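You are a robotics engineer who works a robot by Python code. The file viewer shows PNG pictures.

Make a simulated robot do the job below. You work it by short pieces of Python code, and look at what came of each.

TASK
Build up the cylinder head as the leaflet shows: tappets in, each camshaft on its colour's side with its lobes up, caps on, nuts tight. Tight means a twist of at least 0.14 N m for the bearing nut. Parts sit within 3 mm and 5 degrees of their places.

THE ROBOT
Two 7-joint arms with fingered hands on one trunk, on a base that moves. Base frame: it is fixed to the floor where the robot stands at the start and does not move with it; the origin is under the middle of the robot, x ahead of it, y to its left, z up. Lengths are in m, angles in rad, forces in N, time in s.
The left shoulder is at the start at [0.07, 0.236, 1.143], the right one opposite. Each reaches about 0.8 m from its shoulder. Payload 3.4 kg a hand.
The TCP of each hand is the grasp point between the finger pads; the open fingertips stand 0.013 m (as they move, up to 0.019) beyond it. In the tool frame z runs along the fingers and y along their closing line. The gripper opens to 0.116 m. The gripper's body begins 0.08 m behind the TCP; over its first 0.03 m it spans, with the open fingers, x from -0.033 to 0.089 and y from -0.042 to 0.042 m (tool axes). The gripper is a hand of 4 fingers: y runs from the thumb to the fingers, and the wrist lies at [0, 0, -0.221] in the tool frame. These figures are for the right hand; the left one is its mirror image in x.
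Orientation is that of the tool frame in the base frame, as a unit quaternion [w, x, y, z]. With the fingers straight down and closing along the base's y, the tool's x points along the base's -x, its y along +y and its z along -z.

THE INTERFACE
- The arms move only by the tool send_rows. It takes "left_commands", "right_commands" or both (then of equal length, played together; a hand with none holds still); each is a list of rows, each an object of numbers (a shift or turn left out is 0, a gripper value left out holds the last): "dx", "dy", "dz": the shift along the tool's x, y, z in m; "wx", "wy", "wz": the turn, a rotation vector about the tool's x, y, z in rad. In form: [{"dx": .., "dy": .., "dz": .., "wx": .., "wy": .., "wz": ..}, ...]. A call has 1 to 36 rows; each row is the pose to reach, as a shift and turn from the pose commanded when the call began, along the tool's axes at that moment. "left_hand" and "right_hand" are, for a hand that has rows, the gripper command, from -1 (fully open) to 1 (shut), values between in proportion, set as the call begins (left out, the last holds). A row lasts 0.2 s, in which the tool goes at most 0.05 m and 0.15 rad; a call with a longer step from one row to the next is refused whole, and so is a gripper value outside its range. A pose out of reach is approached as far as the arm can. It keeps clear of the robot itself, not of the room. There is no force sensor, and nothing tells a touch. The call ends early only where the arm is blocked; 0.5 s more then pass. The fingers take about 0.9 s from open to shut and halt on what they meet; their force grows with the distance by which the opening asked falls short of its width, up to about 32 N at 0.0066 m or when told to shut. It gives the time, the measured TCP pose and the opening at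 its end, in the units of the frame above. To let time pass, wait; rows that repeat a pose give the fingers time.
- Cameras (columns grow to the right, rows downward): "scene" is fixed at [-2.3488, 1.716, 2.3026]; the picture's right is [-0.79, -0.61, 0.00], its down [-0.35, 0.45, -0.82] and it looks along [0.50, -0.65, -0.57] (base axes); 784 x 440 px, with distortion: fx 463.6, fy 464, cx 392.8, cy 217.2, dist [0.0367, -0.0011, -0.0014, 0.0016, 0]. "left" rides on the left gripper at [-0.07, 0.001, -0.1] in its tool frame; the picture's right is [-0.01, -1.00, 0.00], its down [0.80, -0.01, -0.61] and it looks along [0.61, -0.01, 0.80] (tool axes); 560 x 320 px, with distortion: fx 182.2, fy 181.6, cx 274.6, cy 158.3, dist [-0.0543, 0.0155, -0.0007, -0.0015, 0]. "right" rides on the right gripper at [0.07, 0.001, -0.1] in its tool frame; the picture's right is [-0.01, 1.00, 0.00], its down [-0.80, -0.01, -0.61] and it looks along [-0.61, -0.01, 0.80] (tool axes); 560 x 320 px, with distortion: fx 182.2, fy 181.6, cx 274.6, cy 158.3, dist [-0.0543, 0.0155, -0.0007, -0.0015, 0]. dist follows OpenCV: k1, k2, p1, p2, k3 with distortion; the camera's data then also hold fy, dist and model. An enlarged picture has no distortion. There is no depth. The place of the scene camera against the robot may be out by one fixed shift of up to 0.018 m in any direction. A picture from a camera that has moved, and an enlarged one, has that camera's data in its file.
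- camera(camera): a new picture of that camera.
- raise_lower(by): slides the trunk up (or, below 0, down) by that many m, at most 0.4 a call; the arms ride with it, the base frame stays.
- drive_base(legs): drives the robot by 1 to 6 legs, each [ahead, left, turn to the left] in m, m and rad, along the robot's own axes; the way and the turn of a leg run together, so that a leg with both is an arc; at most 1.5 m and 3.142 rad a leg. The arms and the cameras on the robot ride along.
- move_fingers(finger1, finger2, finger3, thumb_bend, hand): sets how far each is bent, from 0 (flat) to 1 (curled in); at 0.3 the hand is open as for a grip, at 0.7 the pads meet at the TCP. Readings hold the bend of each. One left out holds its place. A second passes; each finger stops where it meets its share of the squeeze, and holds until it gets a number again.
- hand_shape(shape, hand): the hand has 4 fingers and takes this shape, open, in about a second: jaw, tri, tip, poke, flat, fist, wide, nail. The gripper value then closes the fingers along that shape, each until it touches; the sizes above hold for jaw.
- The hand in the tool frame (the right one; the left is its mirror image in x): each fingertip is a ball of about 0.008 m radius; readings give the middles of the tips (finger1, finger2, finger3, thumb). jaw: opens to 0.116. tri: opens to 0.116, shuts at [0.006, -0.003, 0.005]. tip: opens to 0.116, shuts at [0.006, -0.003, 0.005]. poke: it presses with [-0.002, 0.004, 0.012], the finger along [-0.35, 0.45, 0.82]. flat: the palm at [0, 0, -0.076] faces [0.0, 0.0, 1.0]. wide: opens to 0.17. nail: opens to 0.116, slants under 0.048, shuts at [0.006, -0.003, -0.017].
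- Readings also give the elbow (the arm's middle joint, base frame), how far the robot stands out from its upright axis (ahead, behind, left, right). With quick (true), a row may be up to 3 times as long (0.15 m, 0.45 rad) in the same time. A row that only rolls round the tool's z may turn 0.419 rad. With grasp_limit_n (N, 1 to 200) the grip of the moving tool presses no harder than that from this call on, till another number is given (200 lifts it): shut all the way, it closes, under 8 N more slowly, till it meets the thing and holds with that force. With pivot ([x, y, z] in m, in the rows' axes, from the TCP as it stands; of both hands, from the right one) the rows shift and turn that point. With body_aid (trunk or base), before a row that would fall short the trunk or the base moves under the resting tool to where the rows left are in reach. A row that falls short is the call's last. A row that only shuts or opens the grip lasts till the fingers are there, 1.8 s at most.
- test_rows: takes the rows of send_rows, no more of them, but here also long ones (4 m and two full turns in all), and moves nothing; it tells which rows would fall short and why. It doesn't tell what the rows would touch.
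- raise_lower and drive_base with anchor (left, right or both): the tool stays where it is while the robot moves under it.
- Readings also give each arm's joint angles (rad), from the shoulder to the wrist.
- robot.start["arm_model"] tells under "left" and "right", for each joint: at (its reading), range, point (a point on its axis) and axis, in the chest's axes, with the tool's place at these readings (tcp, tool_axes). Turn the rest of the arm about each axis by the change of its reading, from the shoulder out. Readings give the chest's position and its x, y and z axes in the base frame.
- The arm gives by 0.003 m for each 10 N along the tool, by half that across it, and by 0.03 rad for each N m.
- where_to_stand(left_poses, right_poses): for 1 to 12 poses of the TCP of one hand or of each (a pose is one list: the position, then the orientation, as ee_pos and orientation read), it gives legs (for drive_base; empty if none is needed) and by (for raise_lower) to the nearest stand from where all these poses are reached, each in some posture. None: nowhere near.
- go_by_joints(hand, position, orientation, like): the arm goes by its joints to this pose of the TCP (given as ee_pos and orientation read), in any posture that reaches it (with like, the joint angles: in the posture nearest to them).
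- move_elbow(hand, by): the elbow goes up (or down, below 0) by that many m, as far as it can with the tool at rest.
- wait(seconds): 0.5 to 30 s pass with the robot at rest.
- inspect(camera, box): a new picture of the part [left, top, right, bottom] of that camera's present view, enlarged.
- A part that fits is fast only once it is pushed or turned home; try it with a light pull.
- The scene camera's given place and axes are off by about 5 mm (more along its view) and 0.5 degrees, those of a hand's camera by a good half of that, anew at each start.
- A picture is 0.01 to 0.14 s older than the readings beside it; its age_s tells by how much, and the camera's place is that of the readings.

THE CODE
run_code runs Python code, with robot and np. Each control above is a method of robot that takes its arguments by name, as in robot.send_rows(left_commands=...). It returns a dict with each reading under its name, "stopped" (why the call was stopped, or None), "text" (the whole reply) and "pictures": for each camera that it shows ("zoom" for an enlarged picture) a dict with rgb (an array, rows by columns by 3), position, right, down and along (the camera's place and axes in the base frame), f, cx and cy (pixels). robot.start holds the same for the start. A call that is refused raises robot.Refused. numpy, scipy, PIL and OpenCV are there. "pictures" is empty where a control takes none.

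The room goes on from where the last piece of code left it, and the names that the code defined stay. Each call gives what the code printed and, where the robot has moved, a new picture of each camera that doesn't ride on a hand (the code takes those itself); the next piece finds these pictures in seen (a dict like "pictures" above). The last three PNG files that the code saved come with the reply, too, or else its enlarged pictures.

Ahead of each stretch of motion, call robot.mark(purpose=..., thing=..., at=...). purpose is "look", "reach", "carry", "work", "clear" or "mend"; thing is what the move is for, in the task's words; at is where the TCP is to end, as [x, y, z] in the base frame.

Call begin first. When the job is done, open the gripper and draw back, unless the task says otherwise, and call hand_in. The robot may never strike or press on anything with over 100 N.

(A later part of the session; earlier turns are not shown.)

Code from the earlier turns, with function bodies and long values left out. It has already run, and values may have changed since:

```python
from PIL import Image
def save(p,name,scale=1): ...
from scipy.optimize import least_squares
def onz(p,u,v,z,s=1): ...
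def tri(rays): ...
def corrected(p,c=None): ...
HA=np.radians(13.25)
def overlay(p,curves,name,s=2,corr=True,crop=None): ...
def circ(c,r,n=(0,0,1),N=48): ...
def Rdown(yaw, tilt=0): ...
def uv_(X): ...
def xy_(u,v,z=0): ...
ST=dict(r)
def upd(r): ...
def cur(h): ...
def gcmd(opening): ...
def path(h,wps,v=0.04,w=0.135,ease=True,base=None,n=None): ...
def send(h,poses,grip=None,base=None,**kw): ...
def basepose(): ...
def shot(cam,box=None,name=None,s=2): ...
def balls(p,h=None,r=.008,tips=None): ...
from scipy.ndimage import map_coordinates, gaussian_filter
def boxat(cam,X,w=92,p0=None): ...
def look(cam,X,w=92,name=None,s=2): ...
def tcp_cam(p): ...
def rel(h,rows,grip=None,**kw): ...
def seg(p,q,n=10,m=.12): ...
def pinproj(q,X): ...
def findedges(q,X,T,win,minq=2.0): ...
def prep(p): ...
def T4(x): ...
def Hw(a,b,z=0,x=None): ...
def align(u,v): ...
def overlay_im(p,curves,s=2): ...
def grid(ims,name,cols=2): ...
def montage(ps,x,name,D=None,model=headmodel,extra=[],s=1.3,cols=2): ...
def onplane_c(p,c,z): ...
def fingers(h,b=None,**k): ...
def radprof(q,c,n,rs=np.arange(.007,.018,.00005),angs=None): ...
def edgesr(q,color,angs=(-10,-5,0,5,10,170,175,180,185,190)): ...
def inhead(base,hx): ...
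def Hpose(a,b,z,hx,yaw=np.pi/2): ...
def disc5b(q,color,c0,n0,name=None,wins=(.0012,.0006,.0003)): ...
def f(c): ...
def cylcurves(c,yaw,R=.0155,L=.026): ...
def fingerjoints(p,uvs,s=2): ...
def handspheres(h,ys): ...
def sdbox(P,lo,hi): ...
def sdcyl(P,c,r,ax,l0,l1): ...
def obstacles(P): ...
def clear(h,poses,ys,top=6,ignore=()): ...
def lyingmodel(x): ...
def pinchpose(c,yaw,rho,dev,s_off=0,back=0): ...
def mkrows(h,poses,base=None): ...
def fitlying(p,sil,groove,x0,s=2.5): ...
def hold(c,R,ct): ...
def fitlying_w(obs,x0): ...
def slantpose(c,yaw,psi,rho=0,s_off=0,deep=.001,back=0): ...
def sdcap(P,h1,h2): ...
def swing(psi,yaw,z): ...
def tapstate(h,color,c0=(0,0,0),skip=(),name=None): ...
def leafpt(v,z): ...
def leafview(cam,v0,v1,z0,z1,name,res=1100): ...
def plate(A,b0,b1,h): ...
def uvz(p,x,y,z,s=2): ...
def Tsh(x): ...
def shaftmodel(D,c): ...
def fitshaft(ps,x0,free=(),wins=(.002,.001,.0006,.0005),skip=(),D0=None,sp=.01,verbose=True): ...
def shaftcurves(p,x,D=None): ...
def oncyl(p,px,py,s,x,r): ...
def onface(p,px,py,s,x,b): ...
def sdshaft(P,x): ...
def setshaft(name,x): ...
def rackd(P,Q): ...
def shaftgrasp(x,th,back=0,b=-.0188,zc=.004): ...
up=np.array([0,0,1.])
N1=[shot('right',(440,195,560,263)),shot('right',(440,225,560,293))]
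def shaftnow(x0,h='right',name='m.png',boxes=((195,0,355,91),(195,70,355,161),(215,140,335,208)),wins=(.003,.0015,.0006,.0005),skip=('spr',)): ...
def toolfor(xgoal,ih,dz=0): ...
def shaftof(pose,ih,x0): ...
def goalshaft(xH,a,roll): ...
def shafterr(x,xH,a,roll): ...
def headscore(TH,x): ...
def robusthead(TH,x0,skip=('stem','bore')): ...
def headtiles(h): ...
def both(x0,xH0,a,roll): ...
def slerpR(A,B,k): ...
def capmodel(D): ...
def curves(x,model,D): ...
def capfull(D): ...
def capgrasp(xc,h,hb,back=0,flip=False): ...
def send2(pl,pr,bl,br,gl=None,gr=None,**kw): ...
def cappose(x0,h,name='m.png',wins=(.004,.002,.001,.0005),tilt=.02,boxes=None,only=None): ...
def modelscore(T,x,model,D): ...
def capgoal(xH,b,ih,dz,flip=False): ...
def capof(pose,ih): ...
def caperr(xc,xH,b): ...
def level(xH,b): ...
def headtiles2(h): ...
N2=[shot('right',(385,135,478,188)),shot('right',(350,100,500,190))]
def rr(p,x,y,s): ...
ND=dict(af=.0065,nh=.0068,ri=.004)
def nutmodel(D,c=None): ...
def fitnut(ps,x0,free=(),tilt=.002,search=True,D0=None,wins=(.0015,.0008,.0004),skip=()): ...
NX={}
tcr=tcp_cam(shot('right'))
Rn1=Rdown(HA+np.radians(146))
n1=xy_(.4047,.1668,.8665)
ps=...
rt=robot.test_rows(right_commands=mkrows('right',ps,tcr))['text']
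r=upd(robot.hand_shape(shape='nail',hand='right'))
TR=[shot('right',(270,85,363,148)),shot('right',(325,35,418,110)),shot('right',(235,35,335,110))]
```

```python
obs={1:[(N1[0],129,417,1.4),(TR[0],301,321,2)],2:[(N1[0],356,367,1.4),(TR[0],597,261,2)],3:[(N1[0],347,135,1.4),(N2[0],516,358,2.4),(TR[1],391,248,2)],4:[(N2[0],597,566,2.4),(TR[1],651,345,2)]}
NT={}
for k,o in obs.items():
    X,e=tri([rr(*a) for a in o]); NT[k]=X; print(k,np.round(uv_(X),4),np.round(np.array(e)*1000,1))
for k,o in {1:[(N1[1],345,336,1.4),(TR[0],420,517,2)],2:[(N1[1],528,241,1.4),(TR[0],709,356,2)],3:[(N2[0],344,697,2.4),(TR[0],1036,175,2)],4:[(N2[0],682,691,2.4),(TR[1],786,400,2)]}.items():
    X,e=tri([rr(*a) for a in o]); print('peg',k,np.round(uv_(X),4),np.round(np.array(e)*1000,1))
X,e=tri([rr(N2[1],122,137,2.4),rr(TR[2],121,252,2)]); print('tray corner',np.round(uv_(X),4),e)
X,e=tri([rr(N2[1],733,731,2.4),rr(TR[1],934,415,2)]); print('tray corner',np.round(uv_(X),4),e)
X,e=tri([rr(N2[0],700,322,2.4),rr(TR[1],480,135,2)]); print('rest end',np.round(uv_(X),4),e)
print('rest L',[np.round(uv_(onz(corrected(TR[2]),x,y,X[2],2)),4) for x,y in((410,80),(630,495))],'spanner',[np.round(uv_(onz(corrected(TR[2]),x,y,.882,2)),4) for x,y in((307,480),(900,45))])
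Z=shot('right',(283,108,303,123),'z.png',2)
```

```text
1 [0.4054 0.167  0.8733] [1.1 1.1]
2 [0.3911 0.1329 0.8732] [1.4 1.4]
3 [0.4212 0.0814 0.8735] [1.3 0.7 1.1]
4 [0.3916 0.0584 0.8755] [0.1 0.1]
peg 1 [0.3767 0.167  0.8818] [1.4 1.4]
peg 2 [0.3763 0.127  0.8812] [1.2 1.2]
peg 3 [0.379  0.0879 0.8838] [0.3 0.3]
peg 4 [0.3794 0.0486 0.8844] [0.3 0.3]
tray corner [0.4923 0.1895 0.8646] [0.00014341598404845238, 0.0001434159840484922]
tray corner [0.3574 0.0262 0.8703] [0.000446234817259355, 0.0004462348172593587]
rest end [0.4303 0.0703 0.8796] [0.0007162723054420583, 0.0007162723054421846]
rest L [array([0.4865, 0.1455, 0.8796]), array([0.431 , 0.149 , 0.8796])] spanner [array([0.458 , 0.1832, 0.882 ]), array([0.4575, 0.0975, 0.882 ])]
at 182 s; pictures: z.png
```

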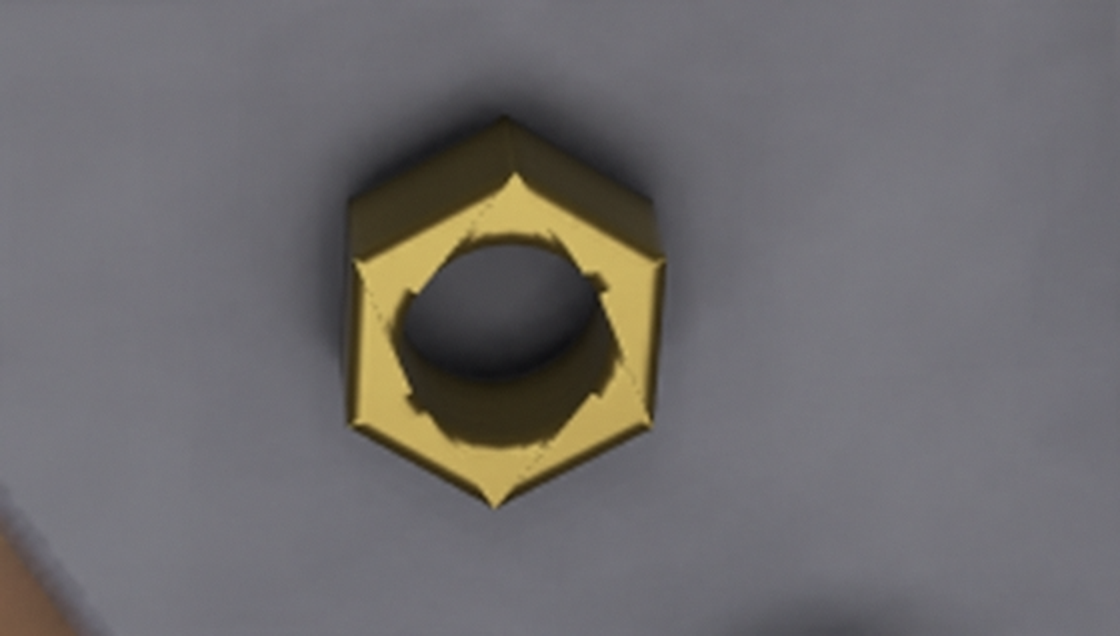

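```python
def chroma(p):
    im=gaussian_filter(p['rgb'].astype('f4'),(.5,.5,0)); y=(np.minimum(im[...,0],im[...,1]*1.15)-im[...,2]); m=np.clip(y/(im.max(2)+12)/.42,0,1)
    q={k:v for k,v in p.items() if k!='_c'}; q['rgb']=np.repeat((m*200).astype('u1')[...,None],3,2); return q
def nutsil(D,c):
    M={}; a=D['af']; h=D['nh']; rc=a/np.cos(np.pi/6); N=[np.array([np.cos(np.radians(60*k)),np.sin(np.radians(60*k)),0]) for k in range(7)]; vis=[n@c>.0065 for n in N]
    for k in range(6):
        p,q=[rc*np.array([np.cos(np.radians(60*k+s)),np.sin(np.radians(60*k+s)),0]) for s in(-30,30)]; z=np.array([0,0,0 if vis[k] else h])
        M['e%d'%k]=seg(p+z,q+z,9,.12)
        if vis[k]!=vis[k+1] and np.hypot(c[0],c[1])>.25*c[2]: M['v%d'%k]=seg(q,q+[0,0,h],5,.25)
    a0=np.arctan2(c[1],c[0]); s=.0068*np.hypot(c[0],c[1])/c[2]/(2*.004)
    if s<.85:
        g=np.arccos(s)*.8
        for nm,t0,z in(('holeT',a0,h),('holeB',a0+np.pi,0)):
            t=t0+np.linspace(-g,g,11); M[nm]=(np.c_[D['ri']*np.cos(t),D['ri']*np.sin(t),0*t+z],np.c_[-np.sin(t),np.cos(t),0*t])
    return M
def nutwire(x,D=None):
    D=D or ND; R,t=T4(x); rc=D['af']/np.cos(np.pi/6); t_=np.radians(np.arange(7)*60+30); P=np.c_[rc*np.cos(t_),rc*np.sin(t_),0*t_]; H=np.array([0,0,D['nh']])
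    return [(P+H)@R.T+t,(P@R.T+t,(0,160,255))]+[np.array([p,p+H])@R.T+t for p in P[:6]]+[circ(R@H+t,D['ri'],R[:,2])]
def fitnut(p,x0,free=(),tilt=.003,zfix=None,search=False,wins=(.002,.001,.0005,.0003),skip=(),verbose=True,mask=None):
    q=prep(chroma(p)); best=None
    for dy in((0,15,30,45) if search else (0,)):
        x=np.r_[x0,np.zeros(6-len(x0))]; x[3]+=np.radians(dy); D=dict(ND)
        for win in wins:
            R,t=T4(x); c=R.T@(q['position']-t); keys=[k for k in nutsil(D,c) if not any(k.startswith(s) for s in skip)]
            def pts(D): M=nutsil(D,c); return np.vstack([M[k][0] for k in keys]),np.vstack([M[k][1] for k in keys])
            X,T=pts(D); e=findedges(q,X@R.T+t,T@R.T,win,minq=6)
            if mask is not None: e=[a for a in e if mask(X[a[0]]@R.T+t)]
            if len(e)<8: break
            idx,uv,n=[np.array([a[i] for a in e]) for i in range(3)]
            def f(v):
                D2=dict(D);D2.update(zip(free,v[6:])); R,t=T4(v[:6]); X_=pts(D2)[0] if free else X
                return np.r_[((pinproj(q,X_[idx]@R.T+t)[0]-uv)*n).sum(1)/.4,v[4:6]/tilt,[] if zfix is None else [(v[2]-zfix[0])/zfix[1]],(v[6:]-[D[k] for k in free])/.002]
            s=least_squares(f,np.r_[x,[D[k] for k in free]],loss='cauchy',f_scale=max(1.5,win/.0002),x_scale=np.r_[[.001]*3,.1,.05,.05,[.001]*len(free)])
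            x=s.x[:6]; D.update(zip(free,s.x[6:])); sc=np.exp(-(s.fun[:len(idx)]/2)**2).sum()
        else:
            if best is None or sc>best[0]: best=(sc,x,D,len(X),s)
    sc,x,D,n,s=best; sd=np.sqrt(np.diag(np.linalg.pinv(s.jac.T@s.jac)))
    if verbose: print('nut',np.round(uv_(x[:3]),4),'flat yaw',round(float(np.degrees(x[3]-HA))%60,1),'tilt',np.round(np.degrees(x[4:]),1),'score',round(sc),'of',n,'sd',np.round(sd[:3]*1000,2),np.round(np.degrees(sd[4:6]),1),{k:round(D[k]*1000,2) for k in free})
    return x
x=fitnut(Z,np.r_[NT[1]-[0,0,.0068],HA+np.radians(56)],free=('af','nh','ri'),zfix=(.8665,.00002))
for k,p in((1,TR[0]),(2,TR[0]),(3,TR[1]),(4,TR[1])): NX[k]=fitnut(p,np.r_[NT[k][:2],.8665,NX[k][3]],free=('af','nh','ri'),zfix=(.8665,.00002),wins=(.003,.002,.001,.0005))
grid([overlay_im(Z,nutwire(x),1.4),overlay_im(chroma(Z),nutwire(x),1.4)],'z.png')
```

```text
nut [0.4059 0.1676 0.8665] flat yaw 55.1 tilt [ 0.1 -0. ] score 69 of 86 sd [0.02 0.01 0.02] [0.2 0.1] {'af': np.float64(6.41), 'nh': np.float64(6.24), 'ri': np.float64(4.44)}
nut [0.4059 0.1676 0.8665] flat yaw 55.0 tilt [ 0. -0.] score 78 of 86 sd [0.05 0.02 0.02] [0.2 0.2] {'af': np.float64(6.38), 'nh': np.float64(6.23), 'ri': np.float64(4.38)}
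nut [0.3922 0.1336 0.8665] flat yaw 54.2 tilt [0.1 0. ] score 74 of 86 sd [0.04 0.02 0.02] [0.2 0.2] {'af': np.float64(6.29), 'nh': np.float64(6.74), 'ri': np.float64(4.47)}
nut [0.4212 0.0823 0.8665] flat yaw 56.5 tilt [0.1 0. ] score 77 of 86 sd [0.03 0.03 0.02] [0.2 0.2] {'af': np.float64(6.49), 'nh': np.float64(5.61), 'ri': np.float64(4.26)}
nut [0.3898 0.0576 0.8665] flat yaw 37.6 tilt [0.1 0. ] score 82 of 86 sd [0.03 0.04 0.02] [0.2 0.2] {'af': np.float64(6.3), 'nh': np.float64(6.73), 'ri': np.float64(4.51)}
at 182 s; pictures: z.png
```

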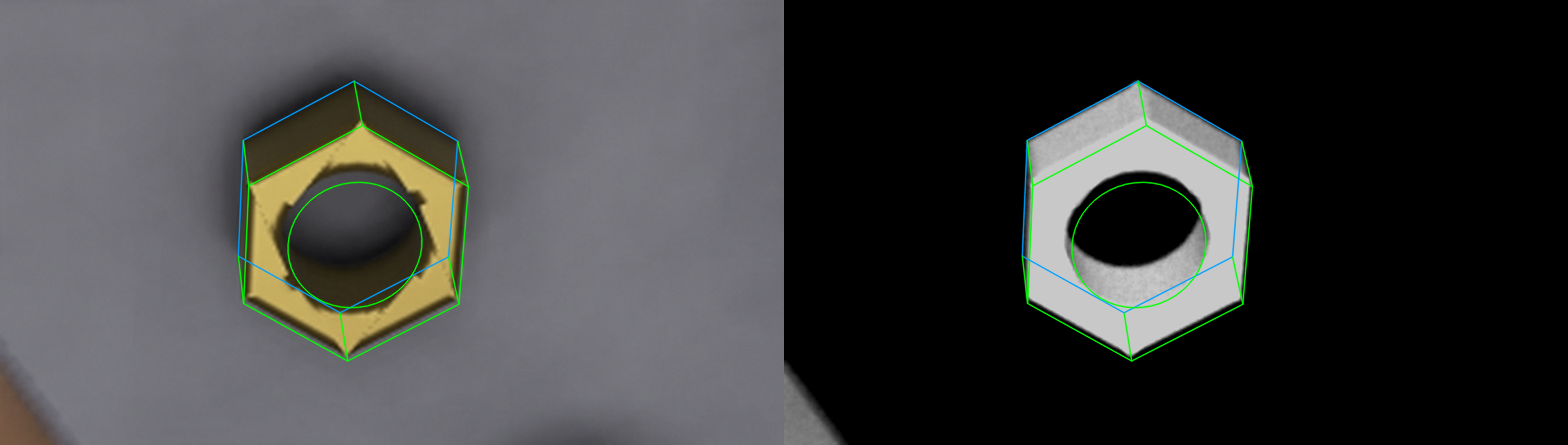

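```python
ND.update(af=.0064,nh=.0065,ri=.0044); ZTR=.8665
tcr=tcp_cam(shot('right')); Rn1=Rdown(NX[1][3]+np.pi/2 if False else HA+np.radians(145))
hov=(NX[1][:3]+[0,0,.042]-Rn1@[.019,0,0],Rn1)
ps=path('right',[hov],v=.025,base=tcr); send('right',ps,gcmd(.023),base=tcr)
print(ST['right_opening'],ST['right_bend'],ST['right_fingertips'],ST['right_joint angles'])
p=shot('right'); overlay(p,balls(p),'r.png',2.5); Z=shot('right',(200,85,360,200),'z.png',2.4)
S1=look('scene',hov[0],w=36,name='s.png',s=1.5)
```

```text
0.0231 [0.67, 0.67, 0.67, 0.48] [[0.0185, 0.0203, -0.0176], [-0.0187, 0.0195, -0.0185], [-0.0186, -0.0194, -0.0179], [0.0189, -0.0195, -0.0169]] [1.429, 1.477, -1.812, 2.379, -1.868, 1.316, -0.019]
at 184 s; pictures: scene, r.png, z.png, s.png
```

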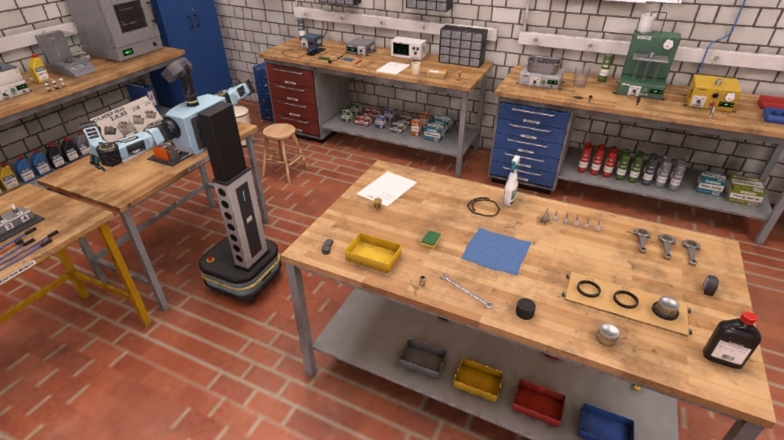

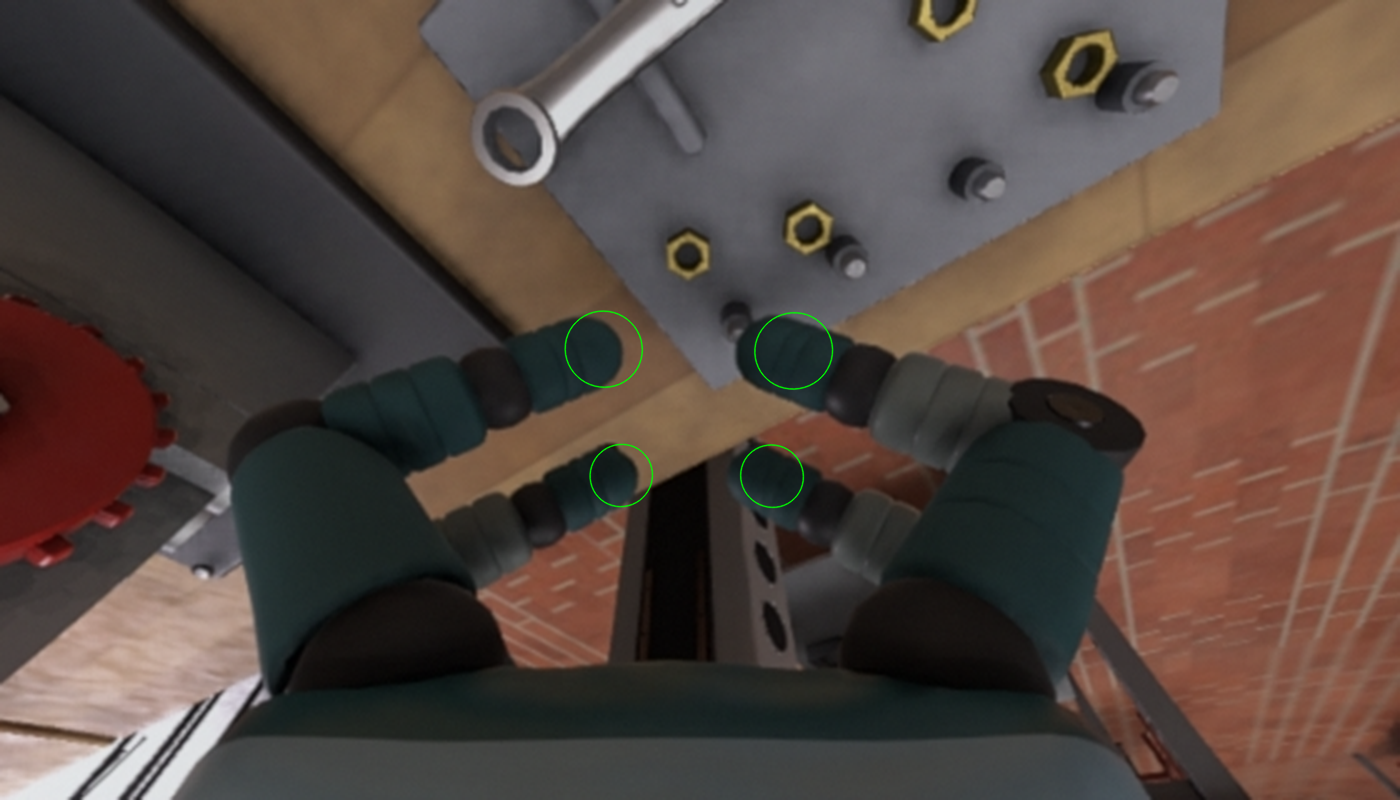

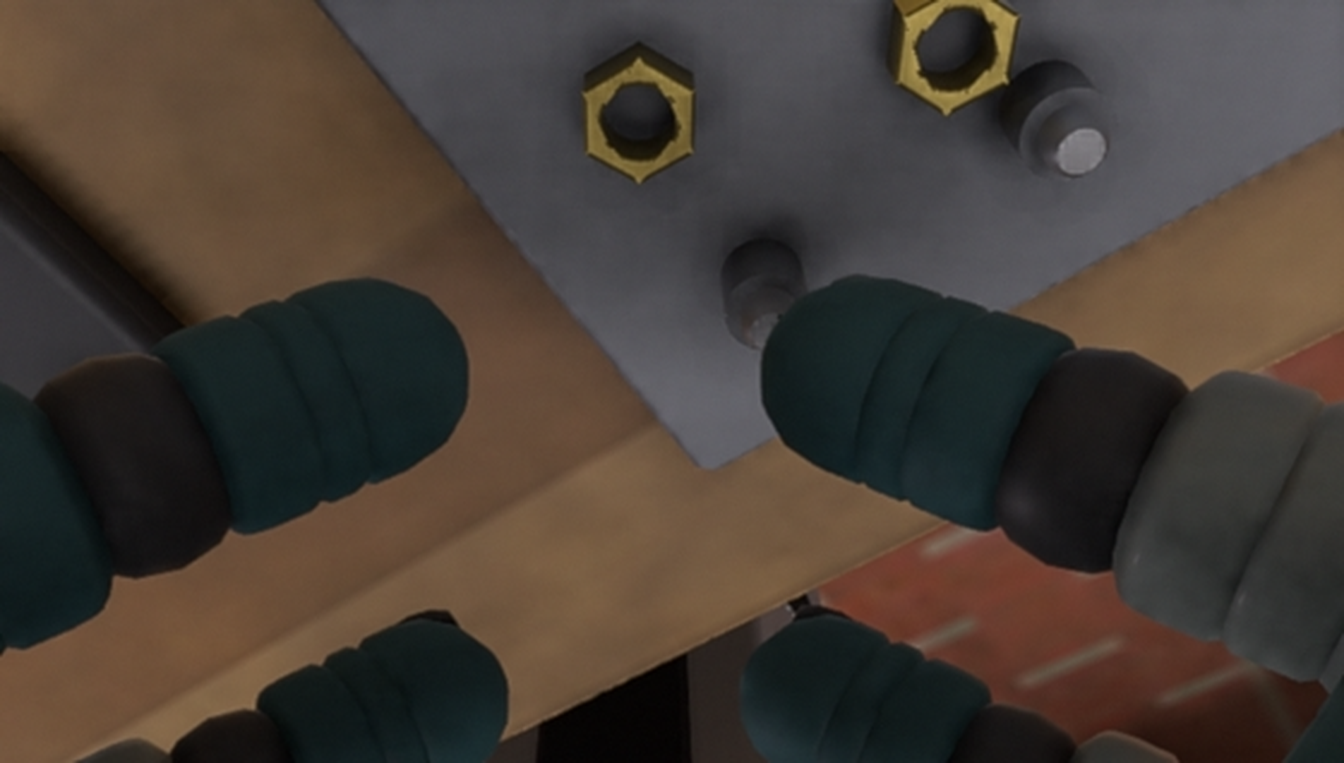

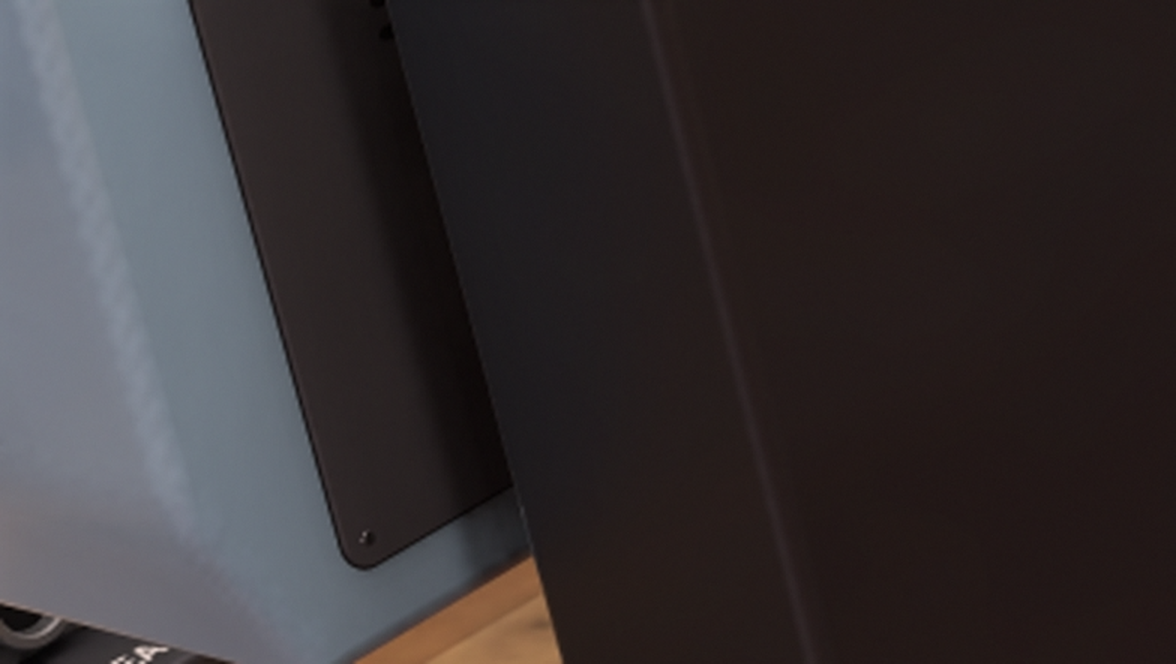

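```python
fingers('right',finger1=.61,thumb_bend=.61); print(ST['right_shape'])
def tballs(p,r=.008):
    t,R=tcp_cam(p); out=[]
    for b in p['tips']:
        c=t+R@np.array(b); n=c-corrected(p)['position']; d=np.linalg.norm(n); out.append(circ(c-n*(r/d)**2,r*np.sqrt(1-(r/d)**2),n))
    return out
p=shot('right'); overlay(p,tballs(p),'r.png',2.5); Z=shot('right',(205,80,345,160)); overlay(Z,tballs(Z),'z.png',2.4)
print(tcp_cam(p)[0]-cur('right')[0])
```

```text
right [0.75, 0.67, 0.67, 0.6] [[0.0199, 0.0059, -0.0102], [-0.0183, 0.0196, -0.0172], [-0.0186, -0.0194, -0.0179], [0.0191, -0.0174, 0.0035]] 0.0124 185.6
fingers
[ 0.0002  0.0036 -0.0002]
at 186 s; pictures: scene, r.png, z.png
```

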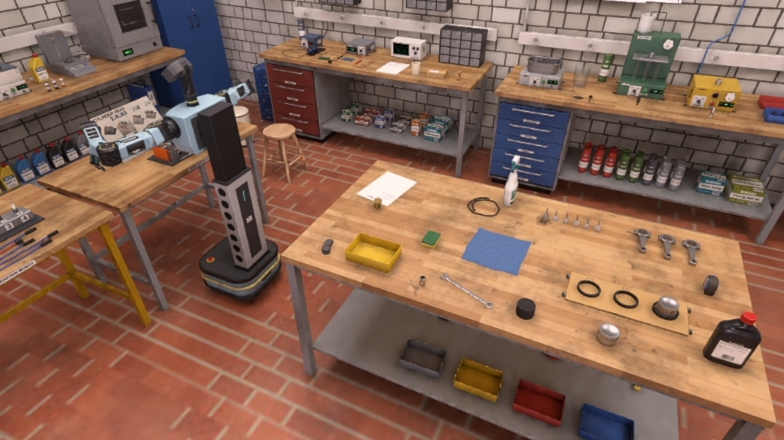

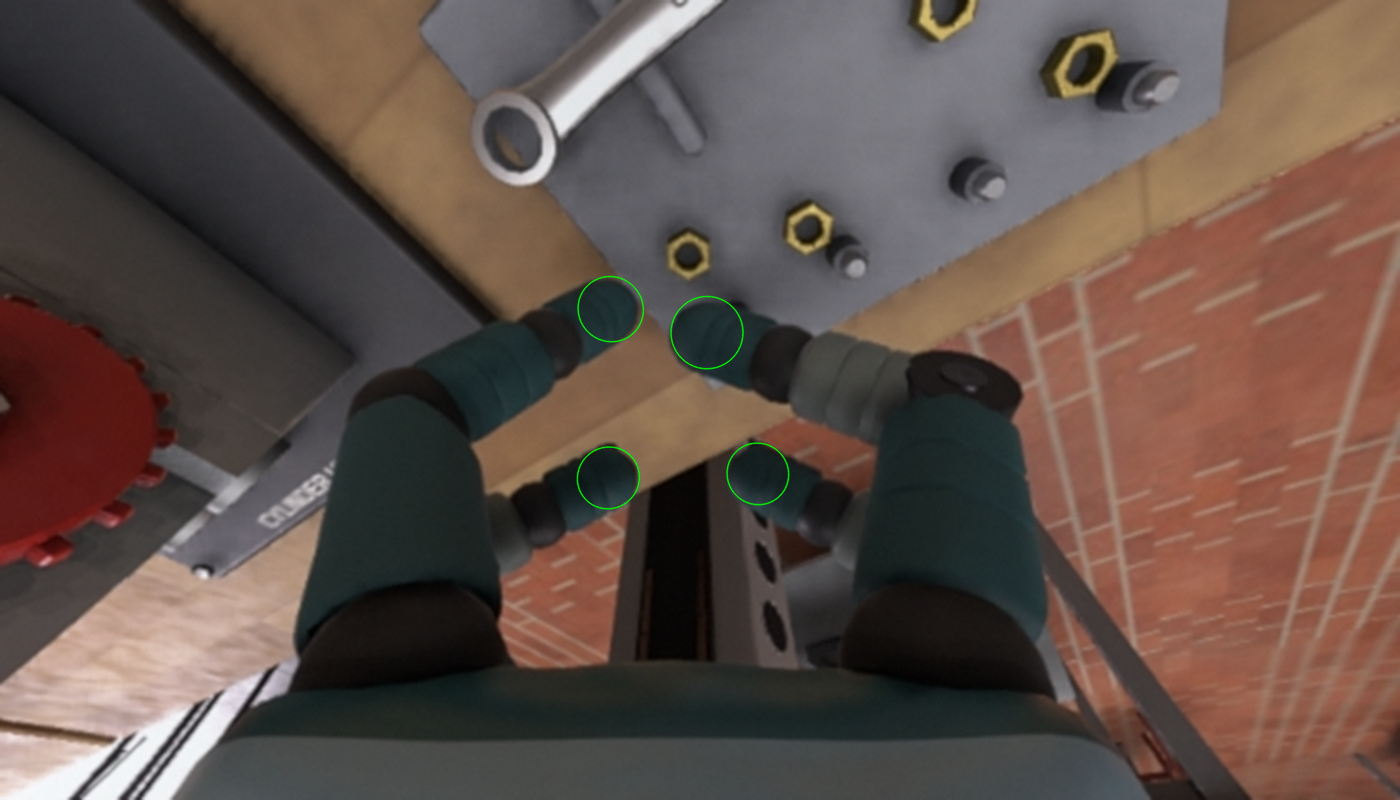

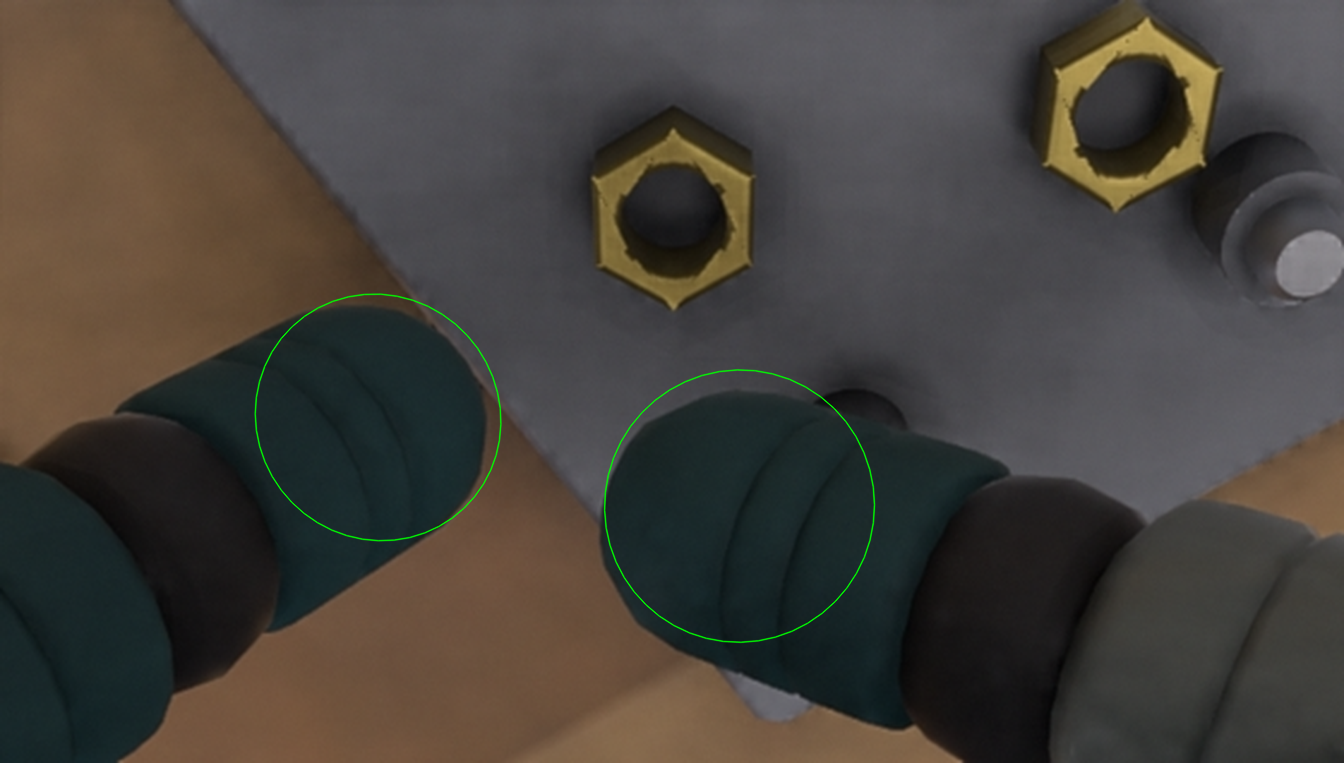

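```python
fingers('right',finger1=.60,thumb_bend=.60)
p=shot('right'); overlay(p,tballs(p),'r.png',2.5); Z=shot('right',(205,80,345,160)); overlay(Z,tballs(Z),'z.png',2.4)
```

```text
right [0.63, 0.67, 0.67, 0.61] [[0.0188, 0.0186, 0.003], [-0.0183, 0.0196, -0.0172], [-0.0186, -0.0194, -0.0179], [0.0192, -0.0215, 0.0053]] 0.0263 187.1
at 187 s; pictures: scene, r.png, z.png
```

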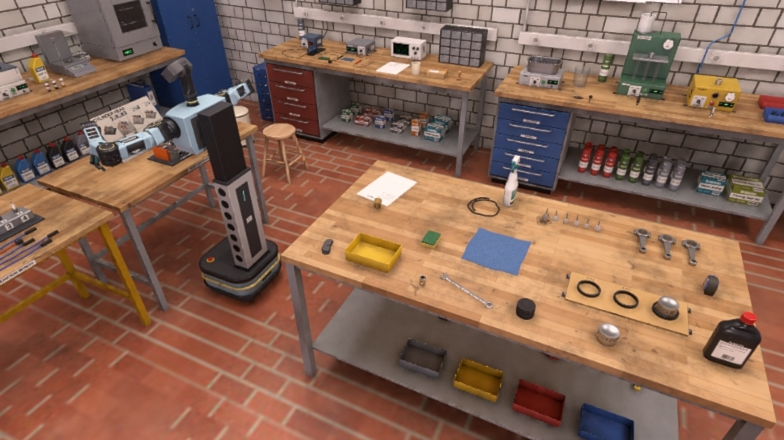

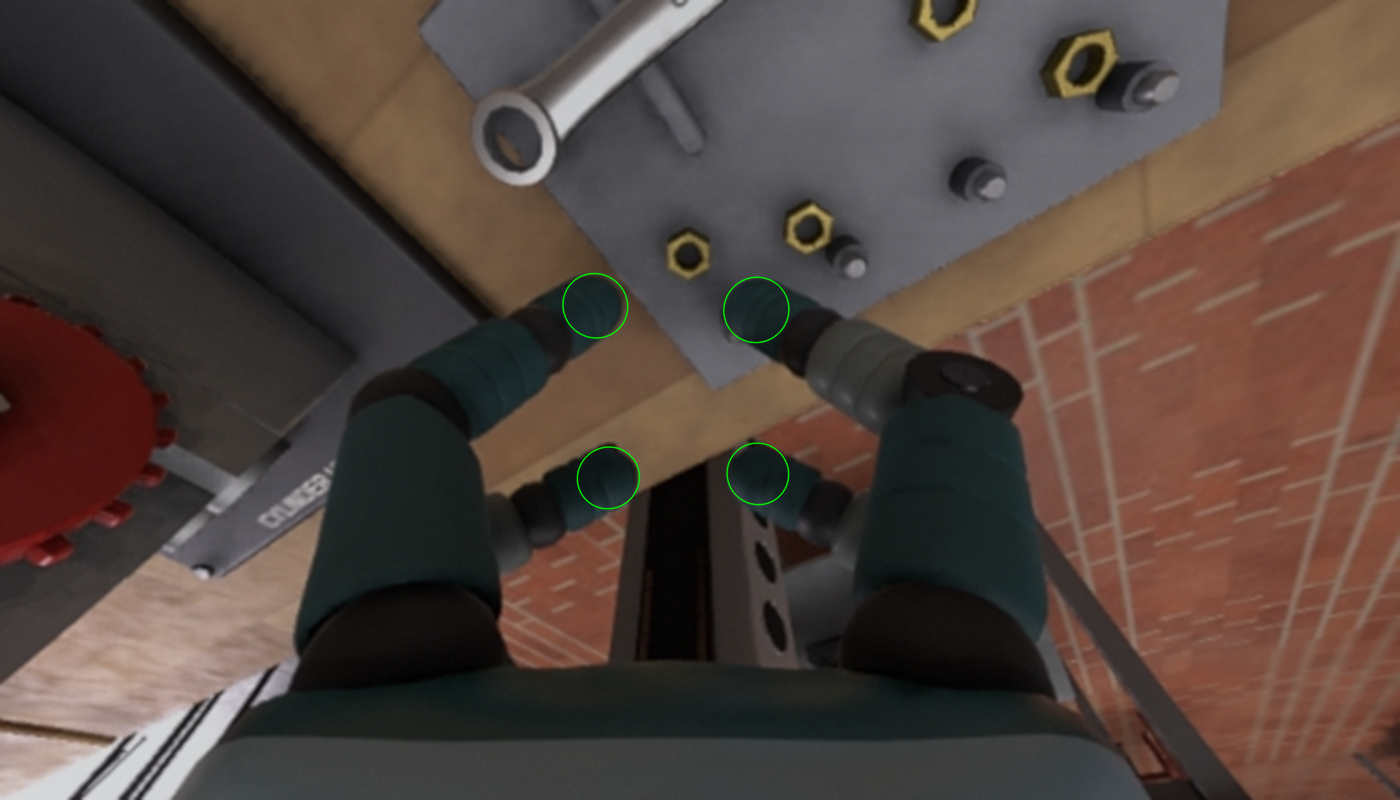

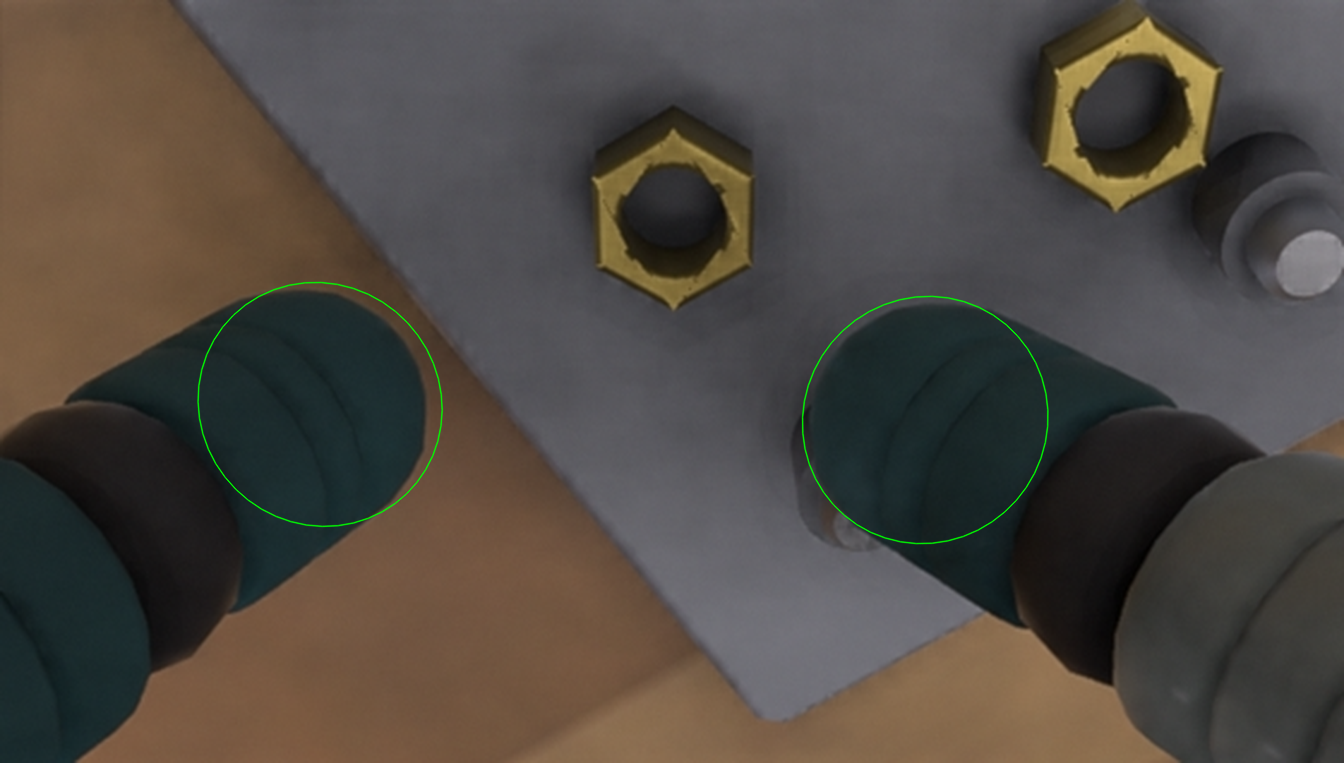

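```python
def nutnow(x0,name='z.png',zfix=None,tilt=.003,search=False,w=60,wins=(.002,.001,.0005,.0003),full=True,skip=(),extra=[]):
    p0=shot('right'); Z=shot('right',boxat('right',np.array(x0[:3])+[0,0,.003],w=w,p0=p0)); x=fitnut(Z,x0,zfix=zfix,tilt=tilt,search=search,wins=wins,skip=skip)
    tc=tcp_cam(p0); R,t=T4(x); ci=tc[1].T@(t+R[:,2]*ND['nh']/2-tc[0]); n=tc[1].T@R[:,2]; f=tc[1].T@R[:,0]; ang=(np.degrees(np.arctan2(f[1],f[0]))-90+30)%60-30
    print('nut centre in hand',np.round(ci*1000,1),'axis lean x,y',np.round(np.degrees(n[:2]),1),'flat vs y',round(float(ang),1),'tips',np.round(np.array(ST['right_fingertips'])[[0,3]]*1000,1).tolist())
    if name:
        W=shot('right',(185,55,365,158))
        grid([overlay_im(Z,nutwire(x)+extra,1.4),np.array(Image.fromarray(W['rgb']).resize((784,448),Image.LANCZOS))],name)
    return x,tc,ci,ang
def nutgrasp(x,Rnow,hb=.008,yc=-.0003):
    "upright hand with the ball centres hb over the nut's underside"
    f=Rnow[:,1]; a=np.arctan2(f[1],f[0]); k=np.round((a-x[3])/(np.pi/3)); R=Rdown(x[3]+k*np.pi/3-np.pi/2)
    return x[:3]+[0,0,hb]-R@[.0187,yc,.0045],R
fingers('right',finger1=.618,thumb_bend=.618)
x,tc,ci,ang=nutnow(NX[1],zfix=(ZTR,.0007))
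g=nutgrasp(x,tc[1],.011); send('right',path('right',[g],v=.012,base=tc),base=tc)
x,tc,ci,ang=nutnow(x,zfix=(ZTR,.001))
```

```text
right [0.61, 0.67, 0.67, 0.61] [[0.0182, 0.0204, 0.0051], [-0.0183, 0.0196, -0.0172], [-0.0186, -0.0194, -0.0179], [0.0192, -0.0207, 0.0052]] 0.027 188.0
nut [0.4065 0.1686 0.8667] flat yaw 55.0 tilt [0.5 0.5] score 61 of 86 sd [0.04 0.02 0.12] [0.2 0.2] {}
nut centre in hand [20.1  2.3 39.1] axis lean x,y [ 1.  -0.1] flat vs y 0.3 tips [[18.2, 20.4, 5.1], [19.2, -20.7, 5.2]]
nut [0.4061 0.1673 0.867 ] flat yaw 54.7 tilt [1.  0.8] score 56 of 86 sd [0.04 0.03 0.1 ] [0.2 0.1] {}
nut centre in hand [18.3 -1.5 11.8] axis lean x,y [1.1 0.8] flat vs y 0.1 tips [[18.2, 20.4, 5.1], [19.2, -20.7, 5.2]]
at 189 s; pictures: scene, z.png
```

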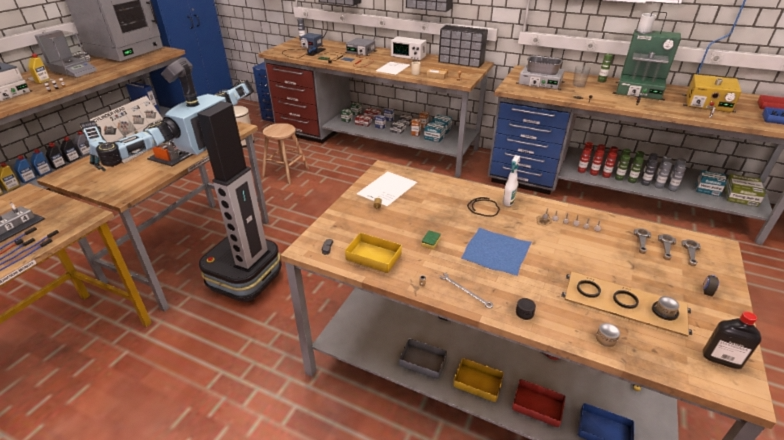

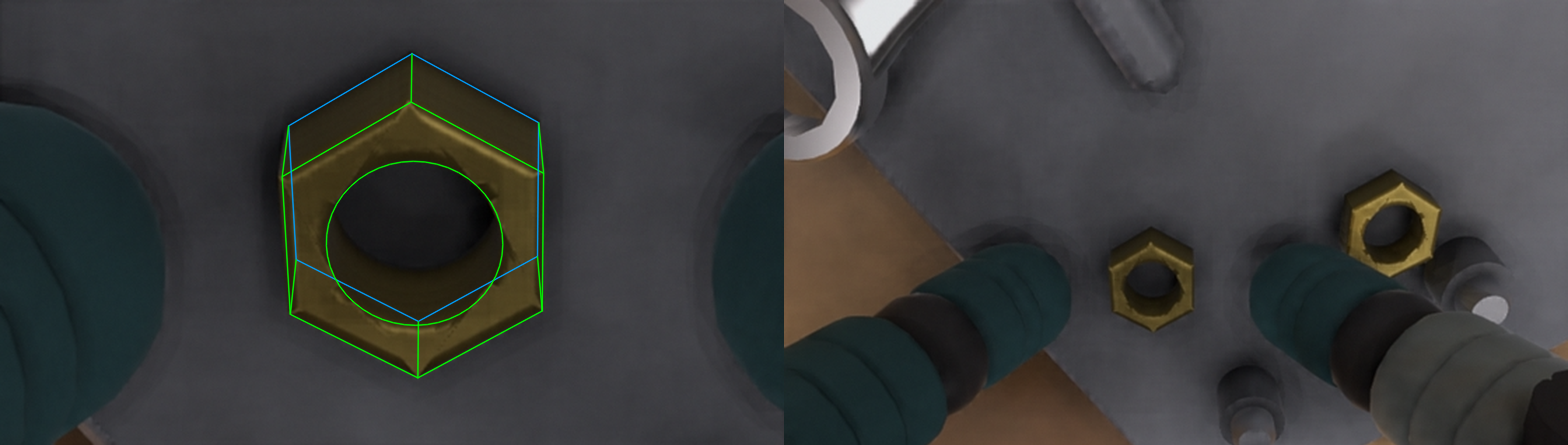

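```python
rel('right',[(-.0004,-.0011,.0018,0,0,0),(-.0004,-.0011,.0032,0,0,0)],grasp_limit_n=10)
x,tc,ci,ang=nutnow(x,zfix=(ZTR,.001))
```

```text
nut [0.4061 0.1666 0.8663] flat yaw 54.7 tilt [1.1 0.9] score 57 of 86 sd [0.04 0.03 0.09] [0.2 0.1] {}
nut centre in hand [18.6 -0.3  8.7] axis lean x,y [1.2 0.8] flat vs y 0.0 tips [[18.2, 20.4, 5.1], [19.2, -20.7, 5.2]]
at 190 s; pictures: scene, z.png
```

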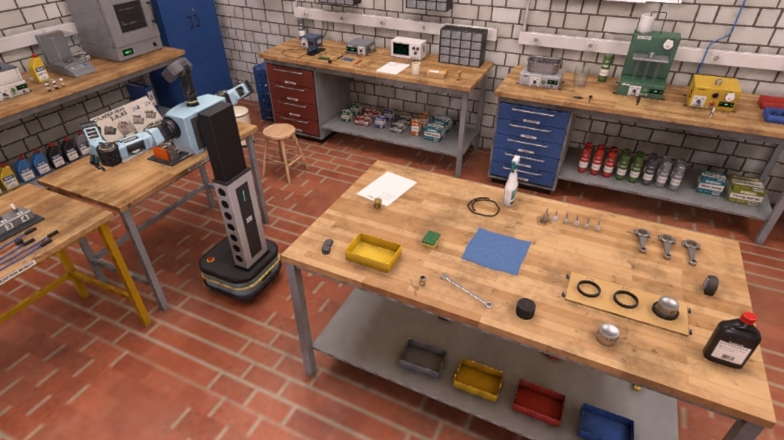

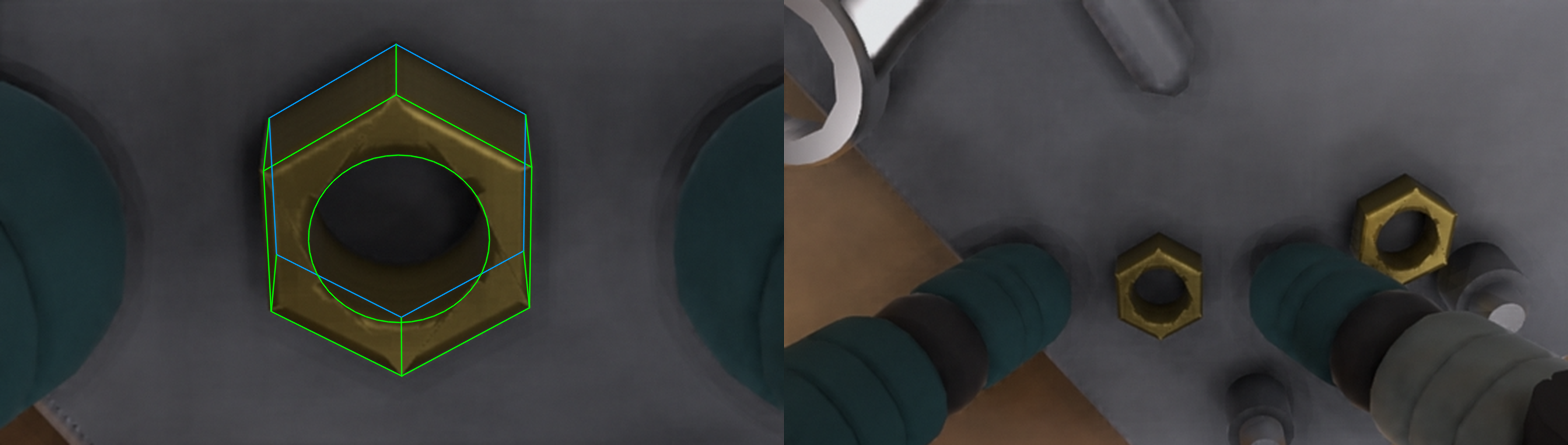

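```python
rel('right',[(0,0,.0015,0,0,0)])
x,tc,ci,ang=nutnow(x); print(uv_(tc[0]),uv_(cur('right')[0]))
```

```text
nut [0.4063 0.1664 0.8665] flat yaw 55.4 tilt [-0.1  1.4] score 53 of 86 sd [0.04 0.02 0.09] [0.1 0.2] {}
nut centre in hand [18.7 -0.3  8.5] axis lean x,y [ 1.1 -0.6] flat vs y -0.6 tips [[18.2, 20.4, 5.1], [19.2, -20.7, 5.2]]
[0.3909 0.1769 0.8783] [0.3904 0.1771 0.8776]
at 190 s; pictures: scene, z.png
```

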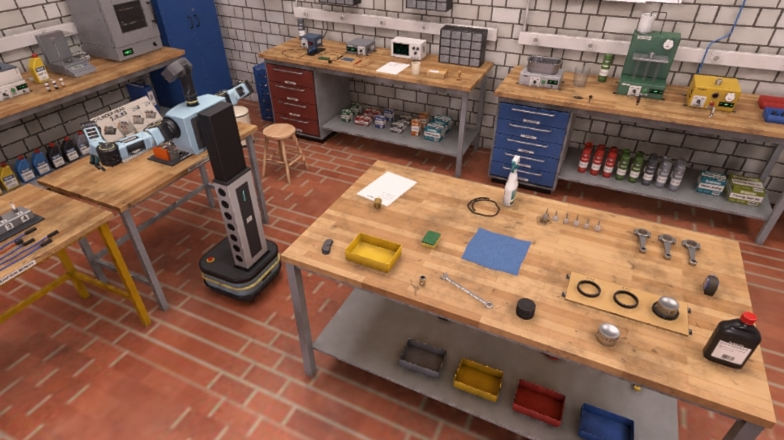

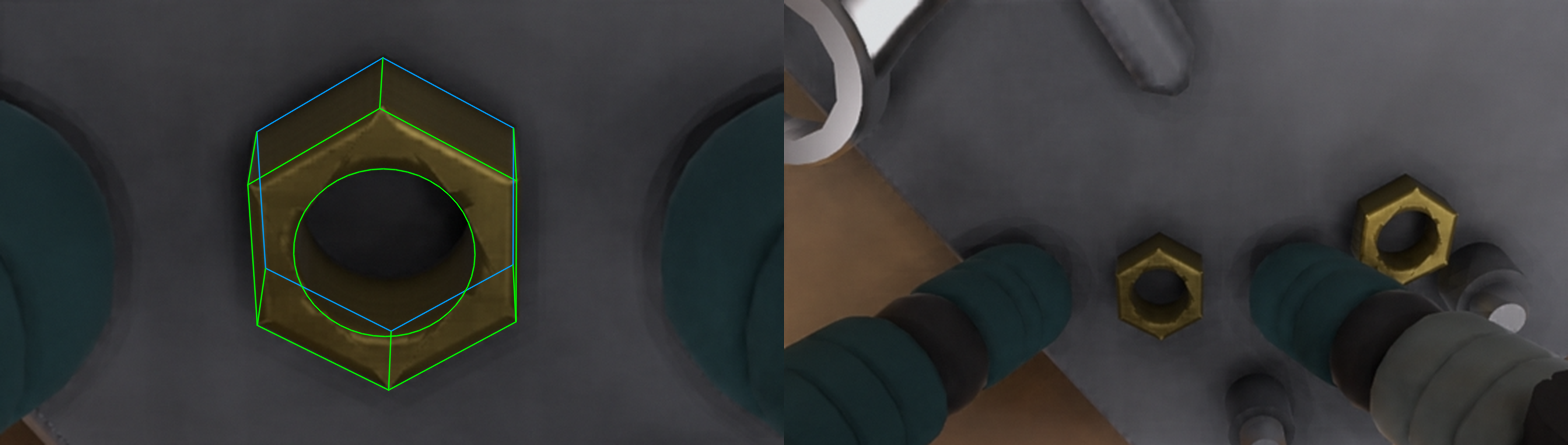

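```python
ND['af']=.00648
fingers('right',finger1=.72,thumb_bend=.72)
x,tc,ci,ang=nutnow(x,name='z0.png',tilt=.1)
robot.mark(purpose='carry',thing='first bearing nut',at=[float(a) for a in Hw(.064,.062,.065)])
rel('right',[(0,0,-.006,0,0,0),(0,0,-.013,0,0,0),(0,0,-.02,0,0,0)])
tc2=tcp_cam(shot('right')); x,tc,ci,ang=nutnow(x+np.r_[tc2[0]-tc[0],0,0,0],tilt=.1)
```

```text
right [0.63, 0.67, 0.67, 0.64] [[0.0192, 0.018, 0.0046], [-0.0183, 0.0196, -0.0172], [-0.0186, -0.0194, -0.0179], [0.0182, -0.0184, 0.0062]] 0.021 191.1
nut [0.4066 0.1675 0.8655] flat yaw 55.4 tilt [0.1 1.8] score 54 of 86 sd [0.04 0.02 0.09] [0.2 0.1] {}
nut centre in hand [18.1  0.7 10.4] axis lean x,y [ 1.7 -0.8] flat vs y -0.5 tips [[19.2, 18.0, 4.6], [18.2, -18.4, 6.2]]
nut [0.4048 0.168  0.8766] flat yaw 55.1 tilt [-4.2 -3.4] score 14 of 86 sd [0.18 0.08 0.43] [0.4 0.3] {}
nut centre in hand [17.2 -1.2 17.1] axis lean x,y [-5.2 -1.7] flat vs y -0.4 tips [[19.2, 18.0, 4.6], [18.0, -17.0, 6.1]]
at 192 s; pictures: scene, z0.png, z.png
```

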